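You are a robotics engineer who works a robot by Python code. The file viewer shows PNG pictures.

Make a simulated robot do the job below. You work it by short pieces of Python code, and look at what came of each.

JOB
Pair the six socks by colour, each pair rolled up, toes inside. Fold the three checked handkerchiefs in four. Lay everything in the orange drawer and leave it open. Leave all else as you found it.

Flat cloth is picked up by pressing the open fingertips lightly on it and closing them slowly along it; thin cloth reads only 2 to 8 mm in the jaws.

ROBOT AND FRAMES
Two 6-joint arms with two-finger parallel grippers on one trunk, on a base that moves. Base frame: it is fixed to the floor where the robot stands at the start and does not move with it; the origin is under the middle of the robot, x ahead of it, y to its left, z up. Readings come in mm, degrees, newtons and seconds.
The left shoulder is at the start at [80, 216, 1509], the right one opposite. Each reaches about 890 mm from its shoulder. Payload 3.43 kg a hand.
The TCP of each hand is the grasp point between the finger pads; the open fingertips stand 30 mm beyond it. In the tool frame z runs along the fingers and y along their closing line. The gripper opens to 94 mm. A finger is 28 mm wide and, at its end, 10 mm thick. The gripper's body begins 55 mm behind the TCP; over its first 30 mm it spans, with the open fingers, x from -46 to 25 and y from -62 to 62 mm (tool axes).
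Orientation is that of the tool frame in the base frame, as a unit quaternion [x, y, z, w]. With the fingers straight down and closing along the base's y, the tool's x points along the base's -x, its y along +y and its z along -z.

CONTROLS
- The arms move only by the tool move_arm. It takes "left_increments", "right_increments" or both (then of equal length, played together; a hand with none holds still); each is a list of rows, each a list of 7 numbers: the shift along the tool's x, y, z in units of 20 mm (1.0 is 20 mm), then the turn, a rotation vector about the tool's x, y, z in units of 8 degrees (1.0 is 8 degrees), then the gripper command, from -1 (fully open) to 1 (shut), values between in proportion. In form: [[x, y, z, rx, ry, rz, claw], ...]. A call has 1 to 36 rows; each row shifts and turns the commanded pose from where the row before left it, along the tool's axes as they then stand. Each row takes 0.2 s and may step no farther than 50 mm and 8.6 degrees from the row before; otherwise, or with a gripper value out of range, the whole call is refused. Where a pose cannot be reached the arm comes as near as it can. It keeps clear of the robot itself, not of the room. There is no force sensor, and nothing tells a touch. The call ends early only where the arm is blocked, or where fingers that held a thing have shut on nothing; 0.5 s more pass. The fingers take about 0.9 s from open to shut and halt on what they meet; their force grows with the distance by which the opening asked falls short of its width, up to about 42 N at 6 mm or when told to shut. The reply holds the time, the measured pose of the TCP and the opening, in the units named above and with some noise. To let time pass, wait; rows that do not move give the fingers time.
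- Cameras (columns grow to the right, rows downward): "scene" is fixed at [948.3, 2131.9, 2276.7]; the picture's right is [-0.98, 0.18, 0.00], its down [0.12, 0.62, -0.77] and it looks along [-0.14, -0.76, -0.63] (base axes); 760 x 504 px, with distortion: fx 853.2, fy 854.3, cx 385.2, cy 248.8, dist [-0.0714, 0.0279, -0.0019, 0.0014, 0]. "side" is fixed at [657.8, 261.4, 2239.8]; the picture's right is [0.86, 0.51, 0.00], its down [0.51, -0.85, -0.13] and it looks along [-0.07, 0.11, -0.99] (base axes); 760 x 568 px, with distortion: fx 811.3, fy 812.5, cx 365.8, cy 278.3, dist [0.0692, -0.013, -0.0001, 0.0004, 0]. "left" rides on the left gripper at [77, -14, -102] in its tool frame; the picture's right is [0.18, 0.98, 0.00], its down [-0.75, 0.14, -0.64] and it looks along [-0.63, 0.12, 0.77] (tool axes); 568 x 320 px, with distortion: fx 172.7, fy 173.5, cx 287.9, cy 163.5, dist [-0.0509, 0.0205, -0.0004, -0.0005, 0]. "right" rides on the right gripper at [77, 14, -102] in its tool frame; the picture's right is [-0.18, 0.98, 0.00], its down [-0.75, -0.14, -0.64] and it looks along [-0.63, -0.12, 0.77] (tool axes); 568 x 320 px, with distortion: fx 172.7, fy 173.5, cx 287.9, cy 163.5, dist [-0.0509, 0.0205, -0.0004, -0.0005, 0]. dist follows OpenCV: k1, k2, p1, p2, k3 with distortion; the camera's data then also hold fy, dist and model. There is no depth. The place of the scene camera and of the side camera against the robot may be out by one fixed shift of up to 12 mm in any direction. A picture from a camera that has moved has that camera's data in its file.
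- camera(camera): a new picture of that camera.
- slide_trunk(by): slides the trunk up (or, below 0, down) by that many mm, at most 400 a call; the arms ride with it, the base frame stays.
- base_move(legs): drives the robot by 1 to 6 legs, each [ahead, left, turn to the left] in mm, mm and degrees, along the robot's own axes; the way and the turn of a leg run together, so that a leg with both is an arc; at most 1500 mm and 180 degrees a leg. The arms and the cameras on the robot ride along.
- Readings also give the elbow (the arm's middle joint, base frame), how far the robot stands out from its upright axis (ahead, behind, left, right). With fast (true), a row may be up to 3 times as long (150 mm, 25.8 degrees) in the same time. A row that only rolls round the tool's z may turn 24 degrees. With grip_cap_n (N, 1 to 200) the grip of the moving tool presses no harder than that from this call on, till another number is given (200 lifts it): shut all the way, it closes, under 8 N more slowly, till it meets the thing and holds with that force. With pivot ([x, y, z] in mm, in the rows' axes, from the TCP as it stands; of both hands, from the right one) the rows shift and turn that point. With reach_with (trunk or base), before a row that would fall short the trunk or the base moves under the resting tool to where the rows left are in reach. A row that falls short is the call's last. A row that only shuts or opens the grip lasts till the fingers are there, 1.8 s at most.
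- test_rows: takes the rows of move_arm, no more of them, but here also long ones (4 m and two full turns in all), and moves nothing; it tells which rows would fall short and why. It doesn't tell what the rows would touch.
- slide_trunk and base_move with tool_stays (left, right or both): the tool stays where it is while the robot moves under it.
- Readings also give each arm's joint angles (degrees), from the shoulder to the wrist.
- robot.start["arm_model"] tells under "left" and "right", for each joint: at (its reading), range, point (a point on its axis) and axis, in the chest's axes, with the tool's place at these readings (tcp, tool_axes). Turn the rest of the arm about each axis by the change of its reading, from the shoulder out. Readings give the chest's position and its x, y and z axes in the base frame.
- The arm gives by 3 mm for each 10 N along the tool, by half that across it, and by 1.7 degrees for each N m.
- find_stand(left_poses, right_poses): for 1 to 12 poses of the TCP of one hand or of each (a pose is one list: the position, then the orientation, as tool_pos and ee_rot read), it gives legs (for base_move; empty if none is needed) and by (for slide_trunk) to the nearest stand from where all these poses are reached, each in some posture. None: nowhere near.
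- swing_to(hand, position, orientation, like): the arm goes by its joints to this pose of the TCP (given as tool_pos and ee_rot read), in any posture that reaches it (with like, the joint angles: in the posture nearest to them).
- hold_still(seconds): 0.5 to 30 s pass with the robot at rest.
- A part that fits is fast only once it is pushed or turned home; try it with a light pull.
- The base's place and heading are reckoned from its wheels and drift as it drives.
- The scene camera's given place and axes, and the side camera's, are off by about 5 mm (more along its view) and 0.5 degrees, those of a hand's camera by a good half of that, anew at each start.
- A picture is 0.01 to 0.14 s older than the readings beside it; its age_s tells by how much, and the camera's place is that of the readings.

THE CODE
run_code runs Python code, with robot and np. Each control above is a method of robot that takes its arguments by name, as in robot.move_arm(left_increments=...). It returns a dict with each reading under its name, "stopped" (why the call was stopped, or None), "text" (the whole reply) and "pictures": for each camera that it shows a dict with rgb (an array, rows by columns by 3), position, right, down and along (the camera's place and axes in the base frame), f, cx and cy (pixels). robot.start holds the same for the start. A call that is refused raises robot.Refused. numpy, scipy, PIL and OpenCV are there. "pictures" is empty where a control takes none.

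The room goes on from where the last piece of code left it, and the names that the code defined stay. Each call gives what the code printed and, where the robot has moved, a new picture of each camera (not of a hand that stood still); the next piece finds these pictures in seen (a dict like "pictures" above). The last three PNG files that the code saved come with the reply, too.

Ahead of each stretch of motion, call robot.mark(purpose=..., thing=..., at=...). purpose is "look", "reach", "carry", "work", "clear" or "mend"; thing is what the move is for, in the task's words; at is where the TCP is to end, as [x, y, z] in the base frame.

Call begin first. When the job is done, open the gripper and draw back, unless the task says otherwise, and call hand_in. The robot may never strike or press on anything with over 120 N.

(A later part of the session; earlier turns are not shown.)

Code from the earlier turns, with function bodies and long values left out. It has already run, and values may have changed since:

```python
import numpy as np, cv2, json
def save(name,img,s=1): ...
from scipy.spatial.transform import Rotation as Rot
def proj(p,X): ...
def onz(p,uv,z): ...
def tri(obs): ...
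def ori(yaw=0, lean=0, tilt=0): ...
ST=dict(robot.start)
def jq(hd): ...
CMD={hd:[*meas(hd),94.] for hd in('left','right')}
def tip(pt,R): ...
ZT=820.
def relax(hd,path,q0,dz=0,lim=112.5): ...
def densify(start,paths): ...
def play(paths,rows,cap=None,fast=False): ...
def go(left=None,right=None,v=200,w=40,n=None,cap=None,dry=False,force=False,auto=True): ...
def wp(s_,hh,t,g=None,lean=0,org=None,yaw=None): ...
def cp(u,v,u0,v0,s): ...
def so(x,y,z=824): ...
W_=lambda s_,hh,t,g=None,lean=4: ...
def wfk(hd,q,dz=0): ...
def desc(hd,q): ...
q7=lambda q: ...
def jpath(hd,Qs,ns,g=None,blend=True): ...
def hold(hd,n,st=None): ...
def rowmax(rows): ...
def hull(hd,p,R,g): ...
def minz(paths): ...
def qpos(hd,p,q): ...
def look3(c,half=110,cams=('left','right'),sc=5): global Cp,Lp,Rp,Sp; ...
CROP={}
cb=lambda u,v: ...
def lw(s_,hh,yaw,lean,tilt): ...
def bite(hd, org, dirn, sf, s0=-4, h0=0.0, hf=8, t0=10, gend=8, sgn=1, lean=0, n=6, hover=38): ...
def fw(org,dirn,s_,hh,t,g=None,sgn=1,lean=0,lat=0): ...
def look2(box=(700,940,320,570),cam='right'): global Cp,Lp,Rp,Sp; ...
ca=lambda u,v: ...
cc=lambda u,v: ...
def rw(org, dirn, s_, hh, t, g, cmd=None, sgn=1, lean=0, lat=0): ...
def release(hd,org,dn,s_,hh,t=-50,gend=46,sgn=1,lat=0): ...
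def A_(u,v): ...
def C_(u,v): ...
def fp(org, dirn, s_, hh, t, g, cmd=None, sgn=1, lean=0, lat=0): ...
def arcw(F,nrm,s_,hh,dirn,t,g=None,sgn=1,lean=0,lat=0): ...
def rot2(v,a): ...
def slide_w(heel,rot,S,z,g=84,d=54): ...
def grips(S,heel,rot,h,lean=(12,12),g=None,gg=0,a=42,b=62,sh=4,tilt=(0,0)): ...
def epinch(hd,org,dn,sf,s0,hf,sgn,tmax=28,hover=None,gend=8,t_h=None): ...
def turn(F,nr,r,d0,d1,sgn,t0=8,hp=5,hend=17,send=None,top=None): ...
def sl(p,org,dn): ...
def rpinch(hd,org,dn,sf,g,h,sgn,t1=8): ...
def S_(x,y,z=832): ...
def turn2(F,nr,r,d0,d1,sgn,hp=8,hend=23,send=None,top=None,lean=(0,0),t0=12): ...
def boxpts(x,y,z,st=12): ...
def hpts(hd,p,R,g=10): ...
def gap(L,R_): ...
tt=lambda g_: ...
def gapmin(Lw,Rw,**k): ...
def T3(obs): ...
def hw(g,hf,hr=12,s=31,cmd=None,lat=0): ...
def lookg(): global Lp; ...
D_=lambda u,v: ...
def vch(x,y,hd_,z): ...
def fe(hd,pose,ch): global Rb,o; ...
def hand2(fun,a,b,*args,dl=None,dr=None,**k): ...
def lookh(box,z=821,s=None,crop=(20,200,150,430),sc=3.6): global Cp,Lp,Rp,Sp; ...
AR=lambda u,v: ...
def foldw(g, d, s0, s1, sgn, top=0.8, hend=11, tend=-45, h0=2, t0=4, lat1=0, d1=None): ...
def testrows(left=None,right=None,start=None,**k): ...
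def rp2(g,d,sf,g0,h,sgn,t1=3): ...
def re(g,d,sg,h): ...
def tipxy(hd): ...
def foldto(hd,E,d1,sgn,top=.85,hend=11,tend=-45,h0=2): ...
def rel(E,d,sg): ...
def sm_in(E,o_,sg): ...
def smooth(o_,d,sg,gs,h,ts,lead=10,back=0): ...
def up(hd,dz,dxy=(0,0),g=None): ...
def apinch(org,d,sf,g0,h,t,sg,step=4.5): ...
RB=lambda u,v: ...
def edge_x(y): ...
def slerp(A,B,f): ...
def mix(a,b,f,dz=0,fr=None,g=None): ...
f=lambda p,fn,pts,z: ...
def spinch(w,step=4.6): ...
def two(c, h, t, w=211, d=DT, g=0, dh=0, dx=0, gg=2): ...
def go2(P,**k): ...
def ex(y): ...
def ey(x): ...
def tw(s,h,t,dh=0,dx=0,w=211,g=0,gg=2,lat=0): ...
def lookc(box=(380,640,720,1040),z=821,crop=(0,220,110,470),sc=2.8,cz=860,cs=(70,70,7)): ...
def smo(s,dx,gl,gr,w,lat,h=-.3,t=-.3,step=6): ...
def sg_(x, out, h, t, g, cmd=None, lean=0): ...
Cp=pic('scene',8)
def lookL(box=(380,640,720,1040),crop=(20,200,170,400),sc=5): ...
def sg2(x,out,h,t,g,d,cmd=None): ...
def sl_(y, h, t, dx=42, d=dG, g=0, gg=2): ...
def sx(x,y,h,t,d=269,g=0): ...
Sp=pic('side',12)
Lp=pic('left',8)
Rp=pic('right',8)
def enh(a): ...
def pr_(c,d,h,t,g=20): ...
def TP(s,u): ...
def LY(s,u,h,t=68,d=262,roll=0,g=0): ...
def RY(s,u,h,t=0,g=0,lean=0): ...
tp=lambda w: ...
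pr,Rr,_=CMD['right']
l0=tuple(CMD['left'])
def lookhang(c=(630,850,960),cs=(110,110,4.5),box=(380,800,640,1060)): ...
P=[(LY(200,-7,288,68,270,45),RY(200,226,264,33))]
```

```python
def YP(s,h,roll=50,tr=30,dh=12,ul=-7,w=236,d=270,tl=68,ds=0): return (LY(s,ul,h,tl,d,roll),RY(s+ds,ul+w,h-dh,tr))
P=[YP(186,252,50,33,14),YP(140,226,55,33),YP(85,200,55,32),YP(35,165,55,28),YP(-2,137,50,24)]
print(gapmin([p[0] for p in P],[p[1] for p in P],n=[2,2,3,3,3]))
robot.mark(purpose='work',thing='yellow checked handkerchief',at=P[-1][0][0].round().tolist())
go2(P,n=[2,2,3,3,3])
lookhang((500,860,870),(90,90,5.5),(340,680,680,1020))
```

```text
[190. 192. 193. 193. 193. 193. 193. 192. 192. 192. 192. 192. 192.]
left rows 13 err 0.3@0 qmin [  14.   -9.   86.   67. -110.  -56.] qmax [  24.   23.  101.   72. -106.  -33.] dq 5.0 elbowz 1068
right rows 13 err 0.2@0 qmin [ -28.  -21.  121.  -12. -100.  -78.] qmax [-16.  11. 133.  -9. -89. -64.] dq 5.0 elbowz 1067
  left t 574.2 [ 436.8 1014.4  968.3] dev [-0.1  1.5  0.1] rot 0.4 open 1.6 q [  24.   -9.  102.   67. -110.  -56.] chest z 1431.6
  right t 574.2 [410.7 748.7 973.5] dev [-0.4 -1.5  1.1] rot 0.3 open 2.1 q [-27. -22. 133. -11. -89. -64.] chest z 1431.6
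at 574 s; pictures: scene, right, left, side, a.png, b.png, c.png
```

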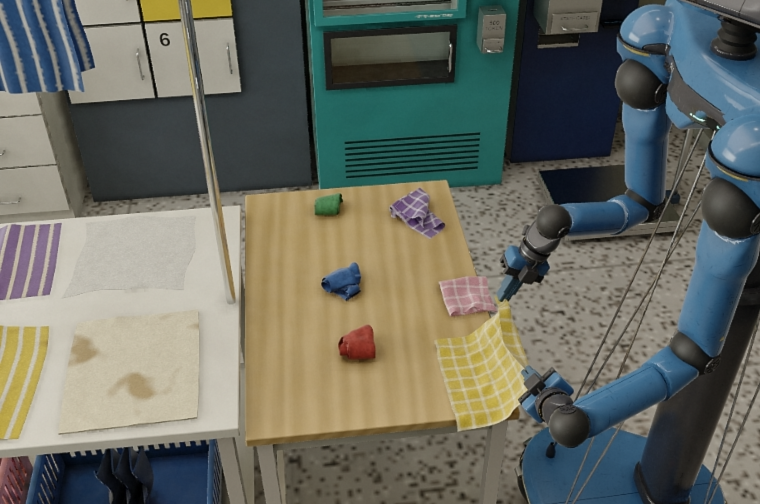

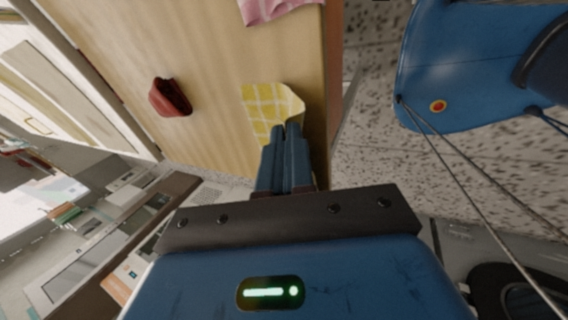

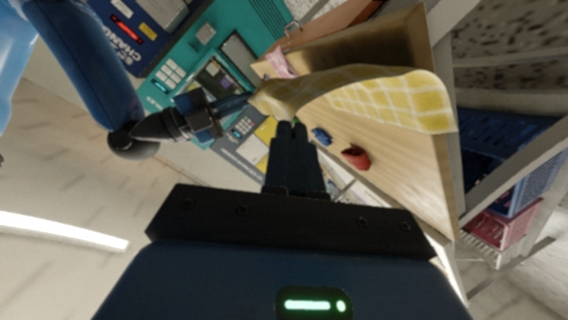

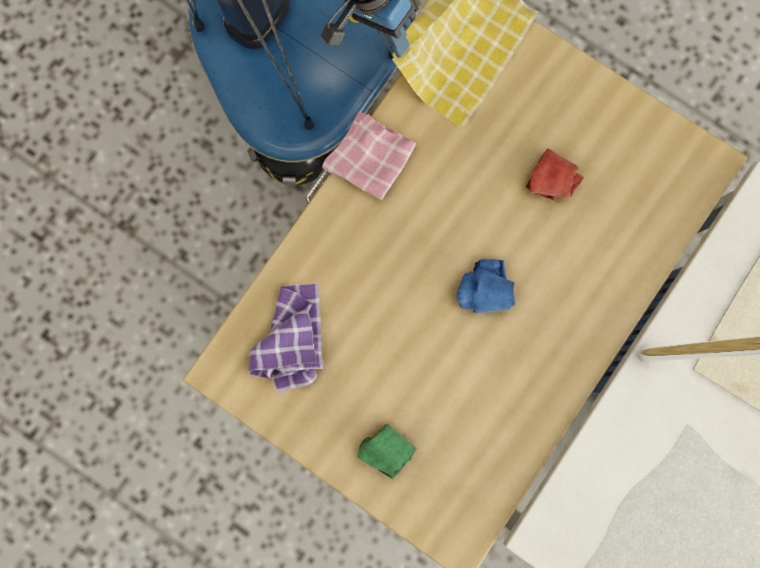

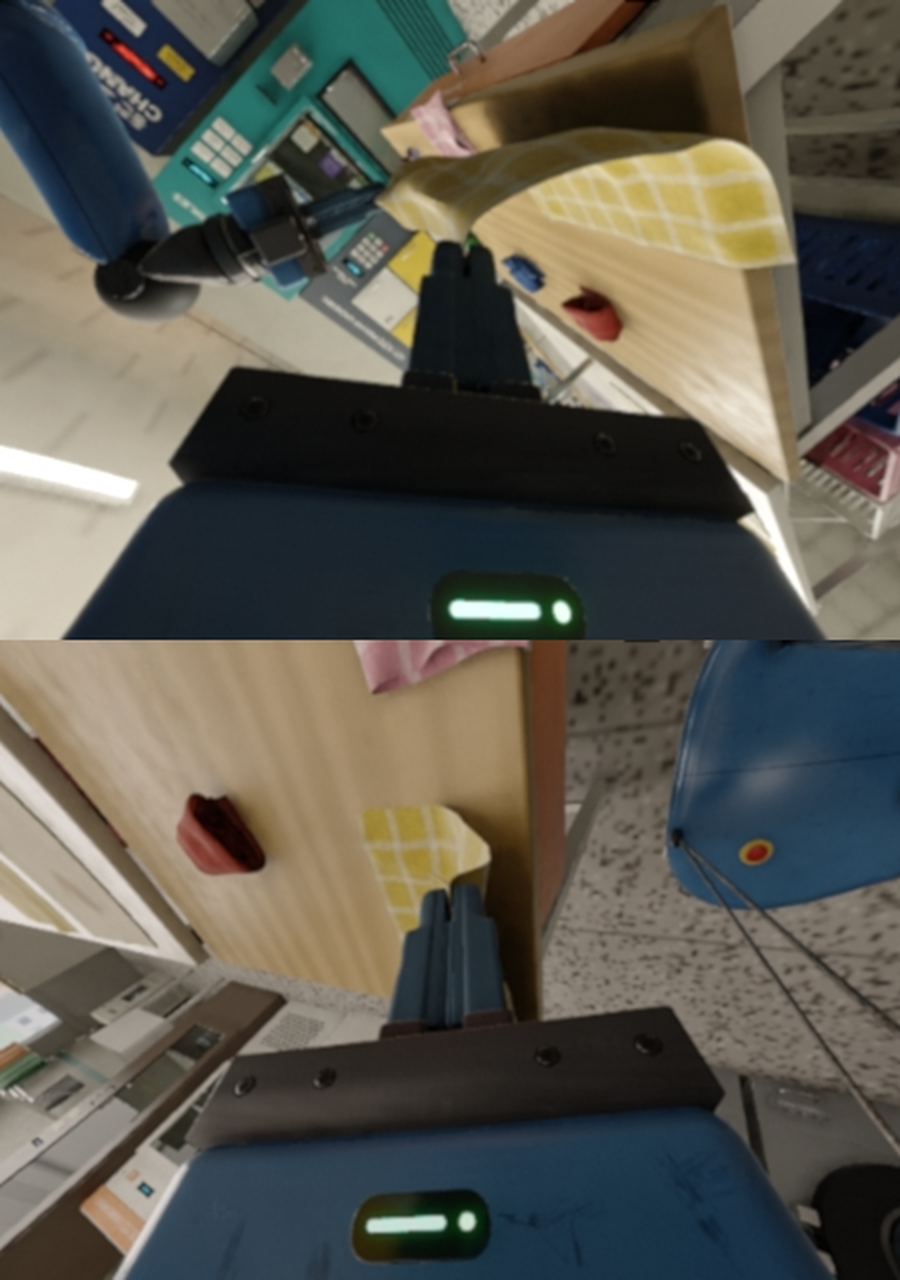

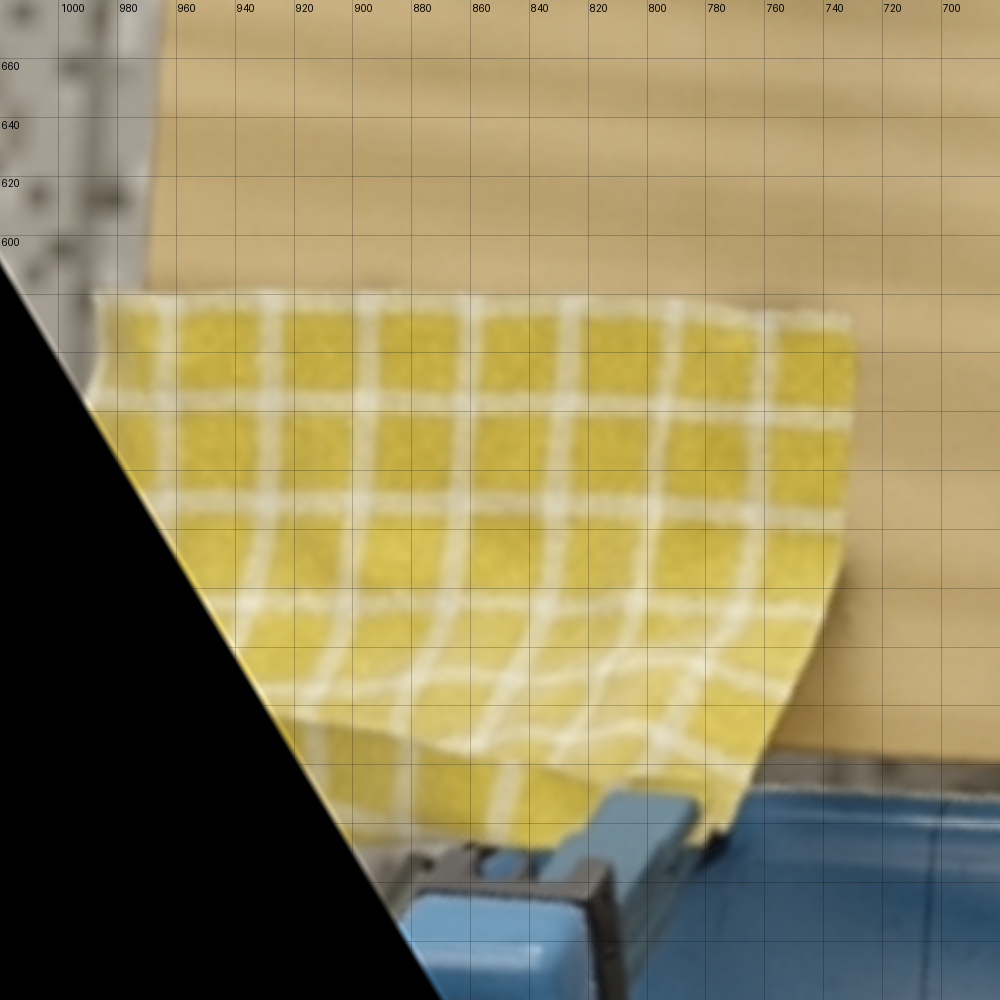

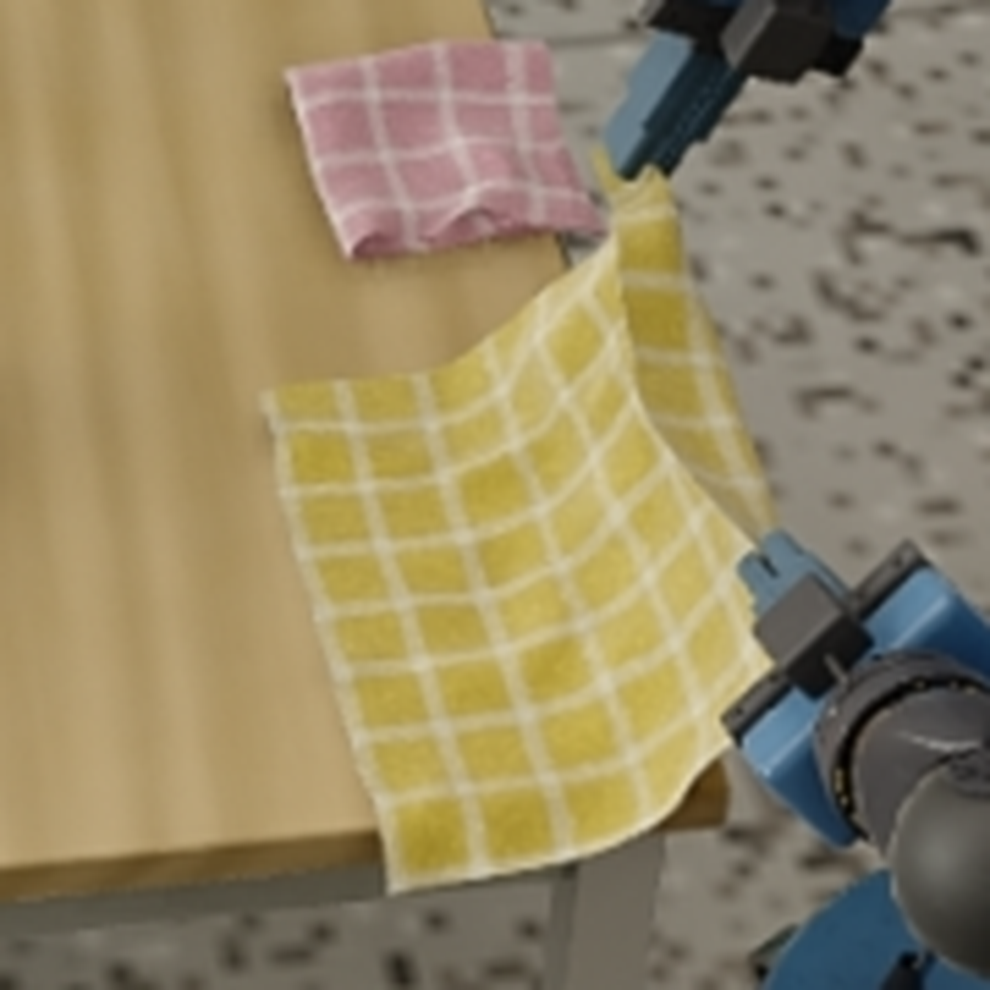

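```python
P=[YP(-25,128,45,22,10,-1,236,ds=-4),YP(-46,119,35,16,9,3,236,ds=-7),YP(-36,112,25,10,8,3,236,ds=-7,d=268),YP(5,96,14,2,6,2,236,ds=-8,d=266)]
print(gapmin([p[0] for p in P],[p[1] for p in P],n=[2,2,2,3]))
robot.mark(purpose='work',thing='yellow checked handkerchief',at=P[-1][0][0].round().tolist())
go2(P,n=[2,2,2,3])
lookhang((490,860,850),(80,80,6),(340,680,680,1020))
```

```text
[193. 193. 194. 194. 195. 195. 195. 195. 196.]
left rows 9 err 0.2@5 qmin [  20.  -15.   91.   65. -110.  -54.] qmax [  26.   -5.  104.   67. -108.  -27.] dq 5.0 elbowz 1068
right rows 9 err 0.1@0 qmin [ -29.  -26.  120.  -11. -109.  -72.] qmax [-18.  -9. 134.  -1. -90. -63.] dq 4.0 elbowz 1068
  left t 576.8 [ 445.  1004.8  927.5] dev [-0.3  1.3  0.3] rot 0.3 open 1.6 q [  21.   -5.   90.   65. -108.  -27.] chest z 1431.6
  right t 576.8 [419.6 739.7 941.3] dev [-1.2 -0.9  1.3] rot 0.4 open 2.1 q [ -18.  -10.  120.   -1. -109.  -72.] chest z 1431.6
at 577 s; pictures: scene, right, left, side, a.png, b.png, c.png
```

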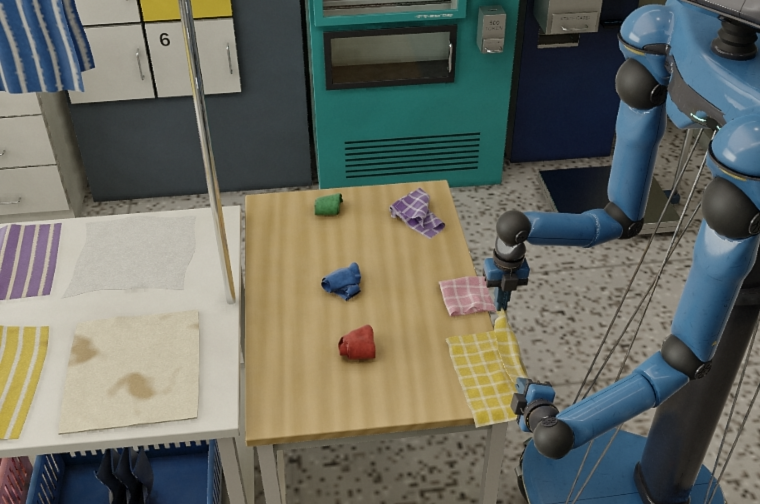

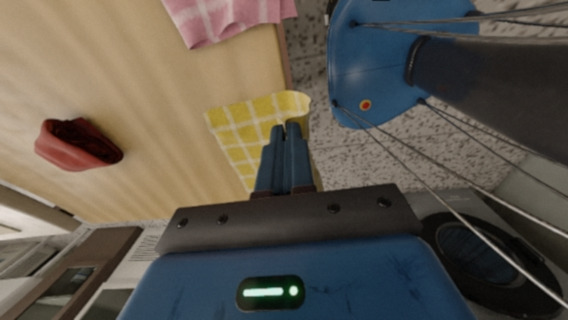

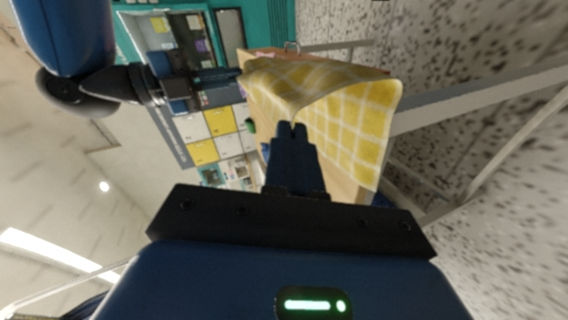

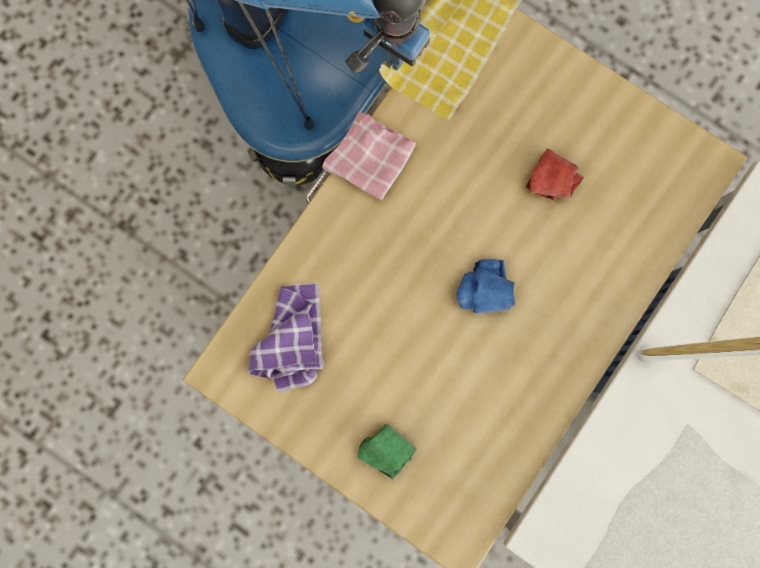

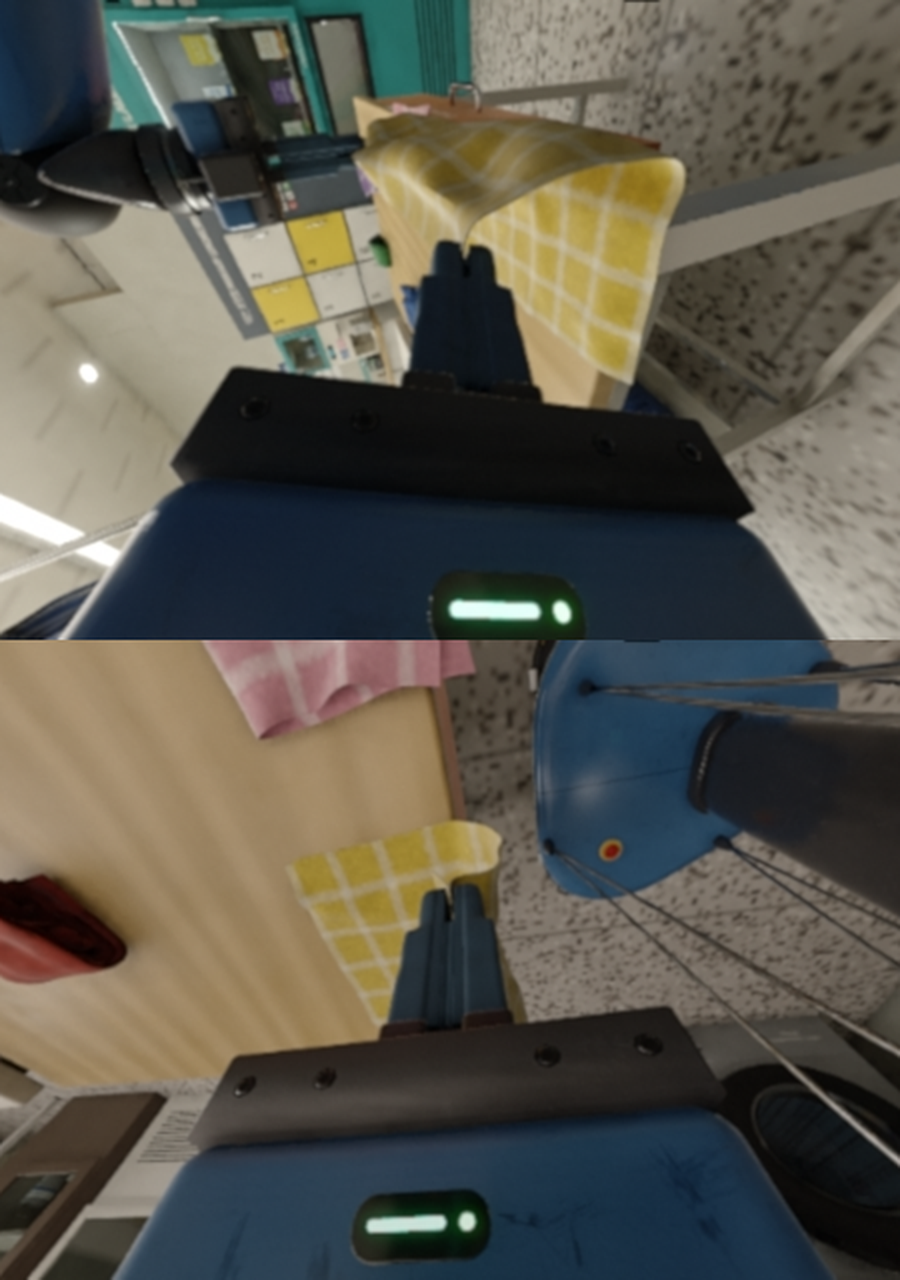

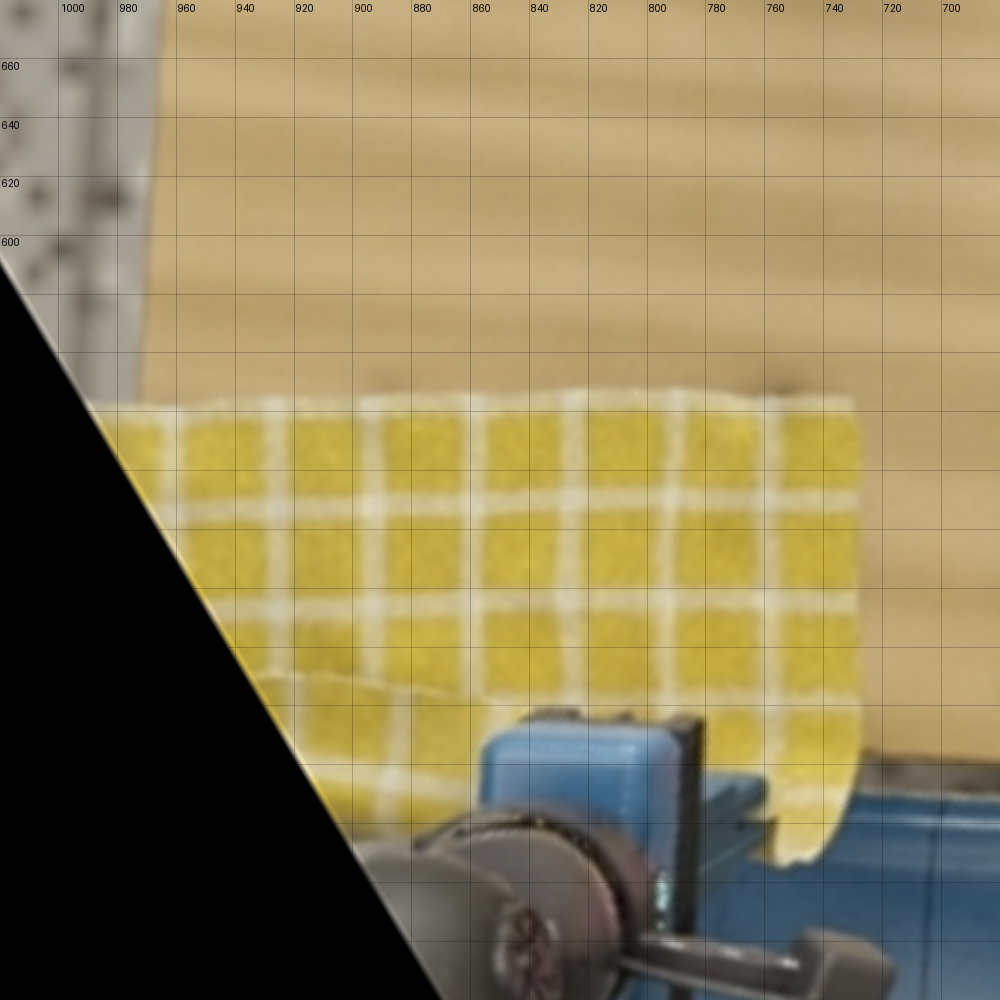

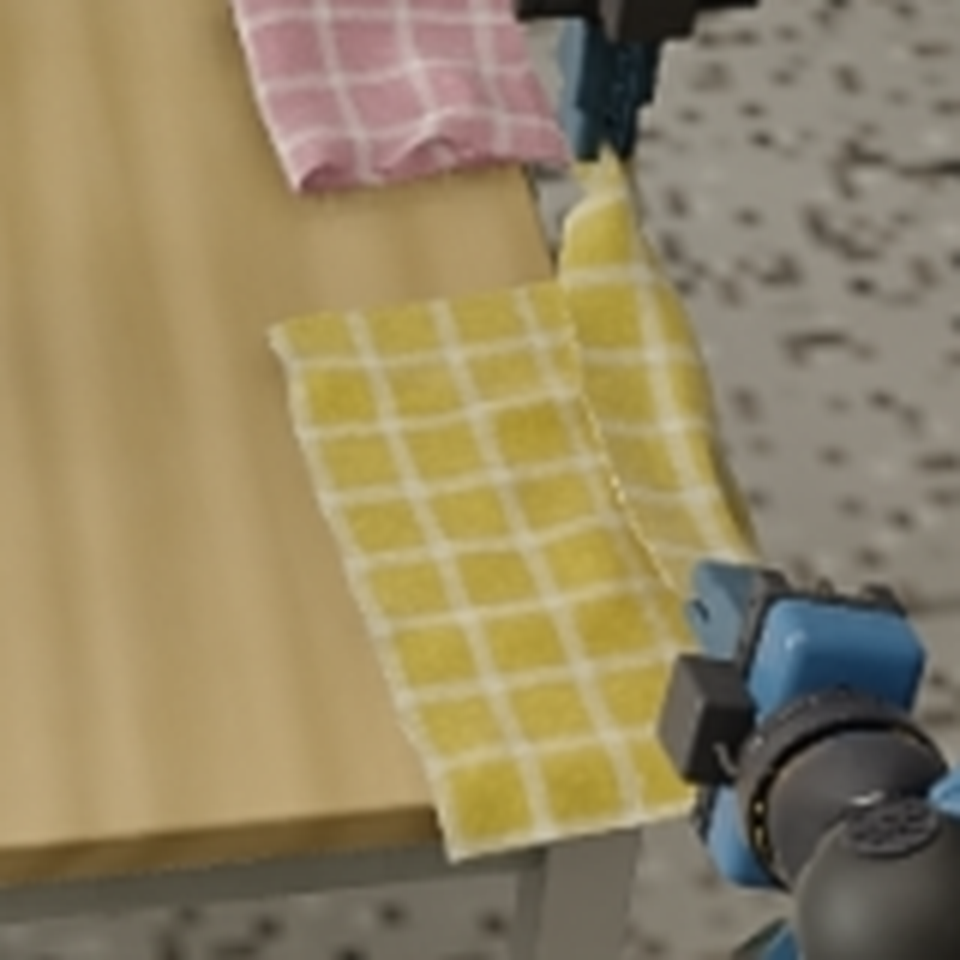

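```python
def LX(x,y,h,t=68,d=266,roll=0,g=0):
    R=ori(d+90,0,-t)@Rot.from_euler('z',roll,degrees=True).as_matrix();return (tip([x,y,ZT+h],R),R,g)
def RX(x,y,h,t=0,d=1,g=0,lean=0):
    w=fw((x,y),d,0,h,t,2,-1,lean);return (w[0],w[1],g)
P=[(LX(485,979,72,66,266,8),RX(459,743,64,-4,-1)),(LX(517,980,42,65,266,3),RX(489,744,36,-6,0)),(LX(530,980,20,64,267,0),RX(502,744.5,14,-3,1))]
print([round(np.linalg.norm(tp(a)-tp(b))) for a,b in P])
robot.mark(purpose='work',thing='yellow checked handkerchief',at=P[-1][0][0].round().tolist())
go2(P,n=[3,3,3])
lookc((380,640,700,1020),crop=(20,220,150,430),sc=3.4,cz=840,cs=(70,70,7))
```

```text
[238, 238, 237]
left rows 9 err 0.3@7 qmin [  17.   -4.   59.   60. -107.  -26.] qmax [ 20.  12.  89.  64. -95. -24.] dq 5.0 elbowz 1068
right rows 9 err 0.2@5 qmin [ -17.   -7.   91.   -0. -110.  -79.] qmax [-14.   5. 117.   1. -99. -73.] dq 5.0 elbowz 1068
  left t 579.0 [ 531.7 1008.7  853.5] dev [0.3 1.8 0.3] rot 0.5 open 1.6 q [ 17.  12.  59.  60. -96. -25.] chest z 1431.6
  right t 579.0 [503.7 743.4 865.8] dev [ 0.1 -1.1  1.8] rot 0.2 open 2.1 q [-14.   5.  91.   0. -99. -79.] chest z 1431.6
at 579 s; pictures: scene, right, left, side, a.png, b.png, c.png
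```

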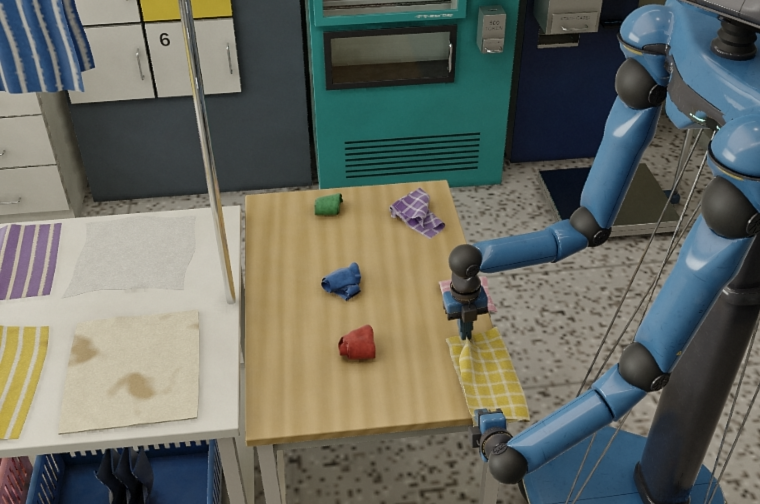

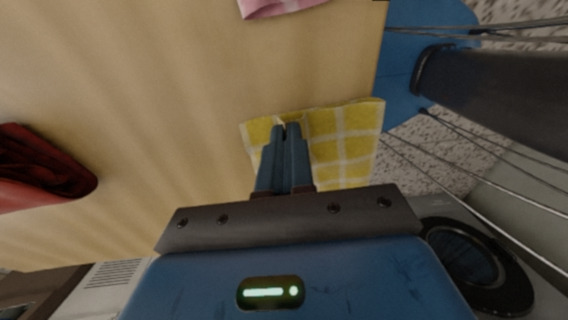

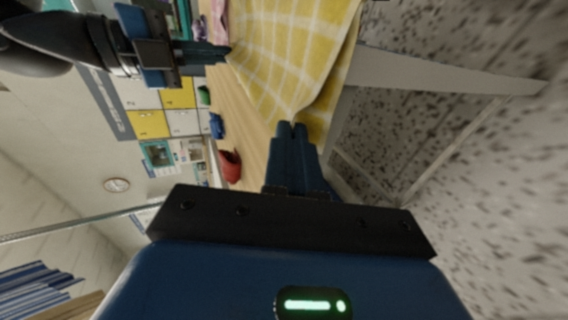

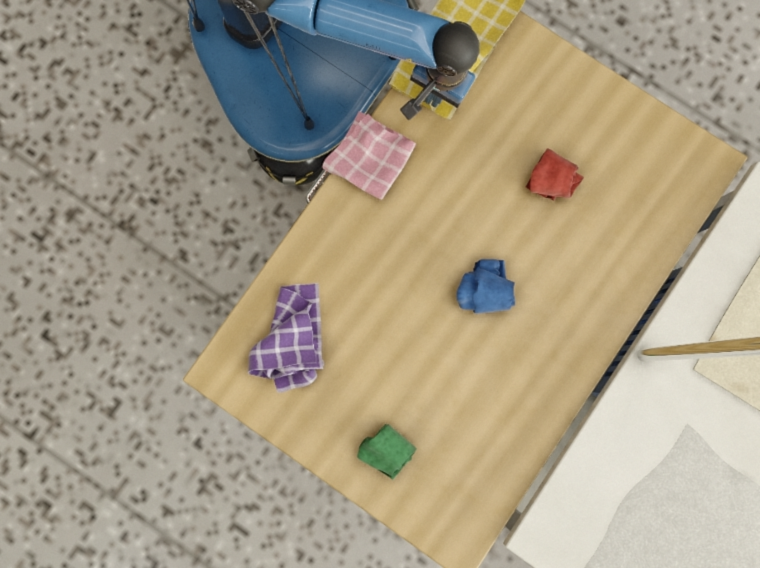

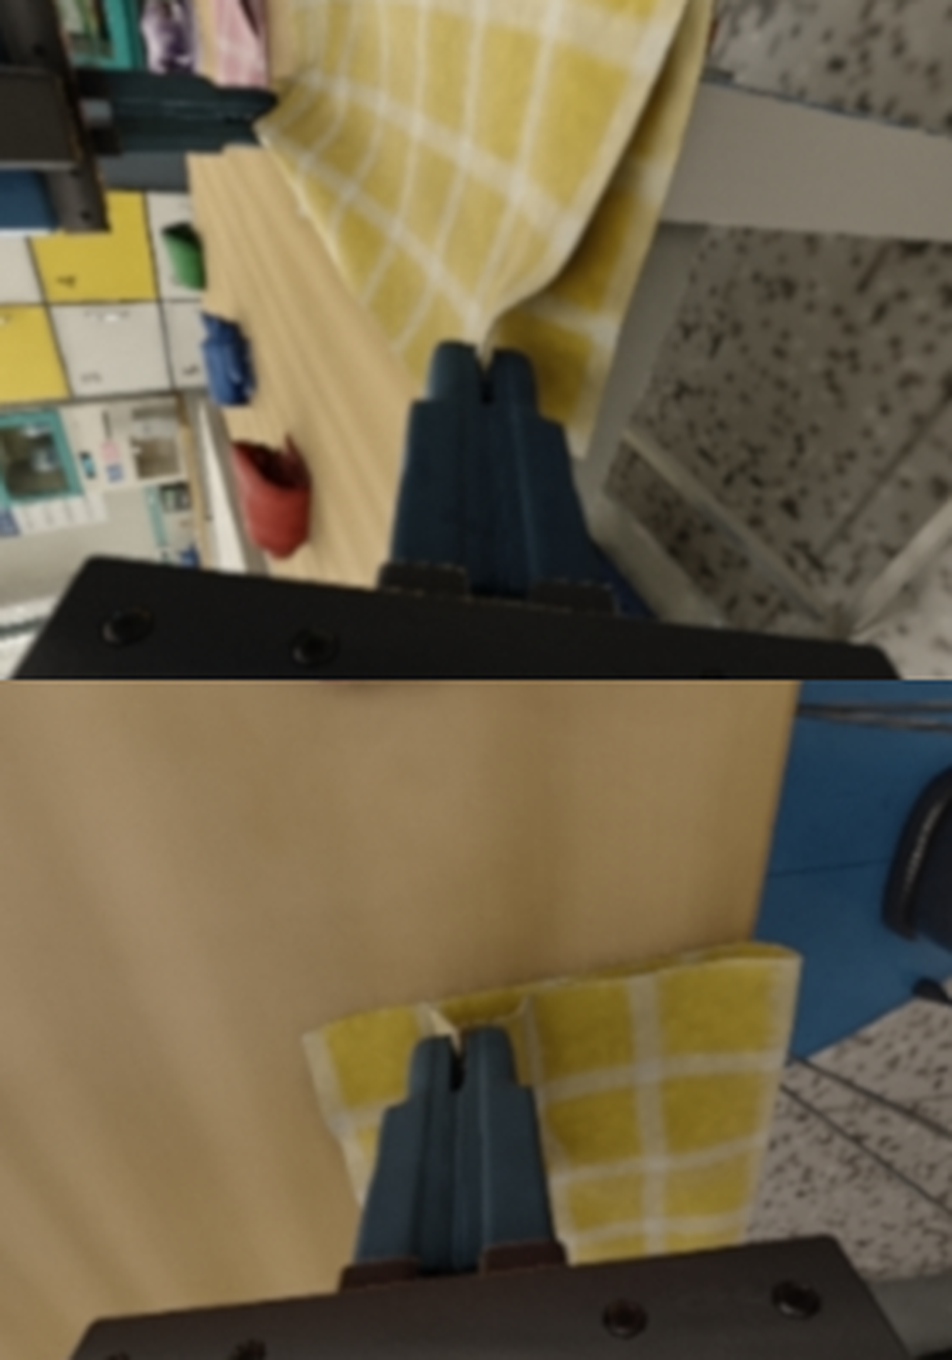

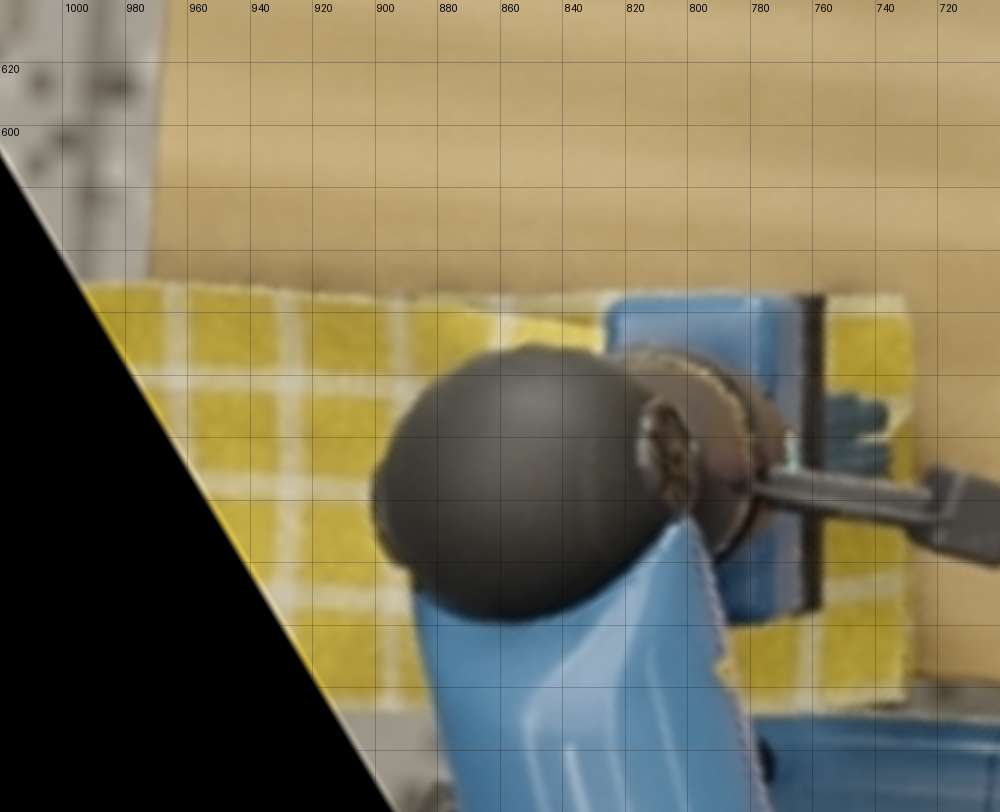

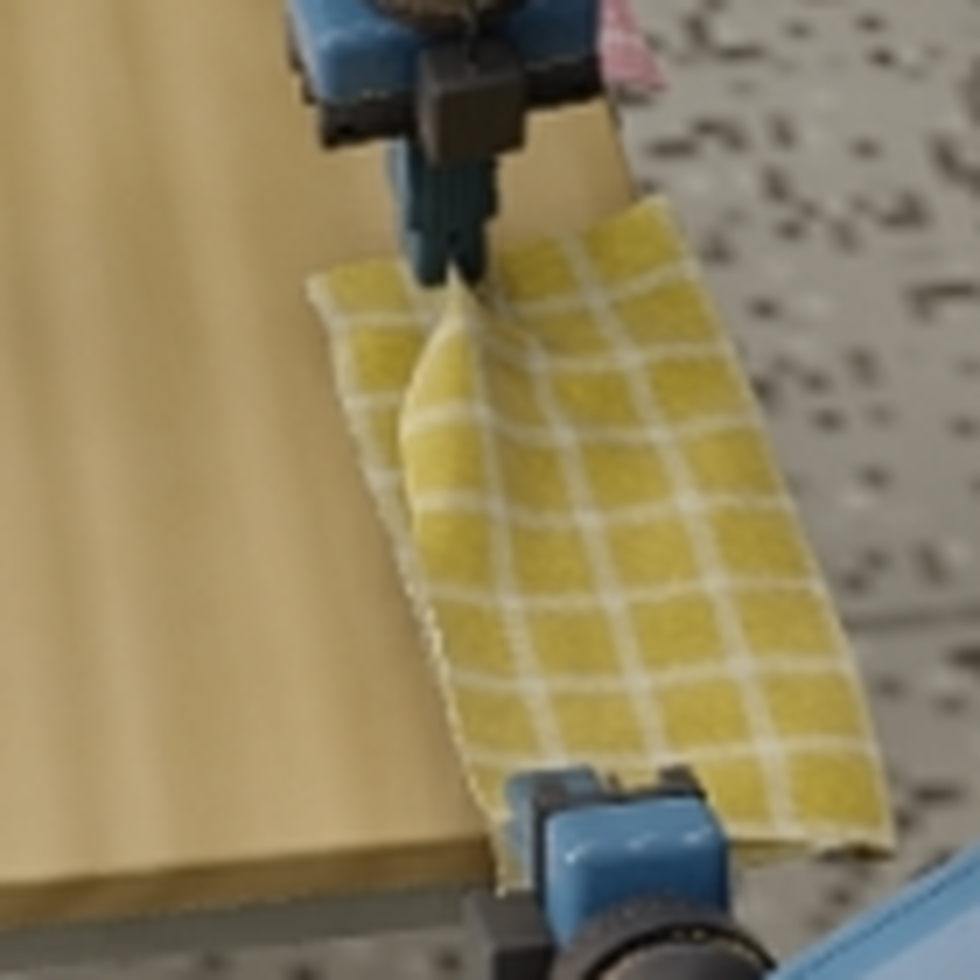

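```python
print(tri([(Lp,A_(585,457)),(Cp,C_(503,892))]))
org=np.array([504.,745.])
def smo_r(org,d,gr,h=-.3,t=-.3,step=6,sgn=-1):
    n=int(np.ceil(gr/step));fr=[0]+[(i+1)/n for i in range(n)]
    return [rw(org,d,0,h,t,2+(gr-2)*a,max(2+(gr-2)*fr[min(i+1,n)],8),sgn) for i,a in enumerate(fr)]
S=smo_r(org,1,38)
Rw=[rw(org,1,0,4,-1,2,0,-1),rw(org,1,0,-.3,-.3,2,0,-1)]+S
lf=LX(528.5,980,13,65,267,0)
L=[LX(529,980,15,65,267,0)]+[lf]*(len(Rw)-1)
robot.mark(purpose='work',thing='yellow checked handkerchief',at=Rw[-1][0].round().tolist())
go(left=L,right=Rw,n=[1,2]+[1]*len(S))
lookc((380,640,700,1020),crop=(20,220,150,430),sc=3.4,cz=840,cs=(70,70,7))
```

```text
(array([543.3, 997.6, 812. ]), [np.float64(0.7), np.float64(0.7)])
left rows 11 err 0.2@0 qmin [ 17.  12.  55.  60. -95. -27.] qmax [ 17.  12.  56.  61. -95. -27.] dq 1.0 elbowz 1086
right rows 11 err 0.3@0 qmin [-15.   4.  86.   0. -95. -80.] qmax [-14.   7.  90.   0. -93. -79.] dq 1.0 elbowz 1073
  left t 582.0 [ 530.  1008.5  846.3] dev [0.1 1.3 0.6] rot 0.4 open 1.6 q [ 17.  13.  56.  60. -95. -27.] chest z 1431.6
  right t 582.0 [523.3 744.3 852.1] dev [ 0.1 -1.   2.5] rot 0.2 open 38.1 q [-14.   7.  87.  -0. -94. -80.] chest z 1431.6
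at 582 s; pictures: scene, right, left, side, a.png, b.png, c.png
```

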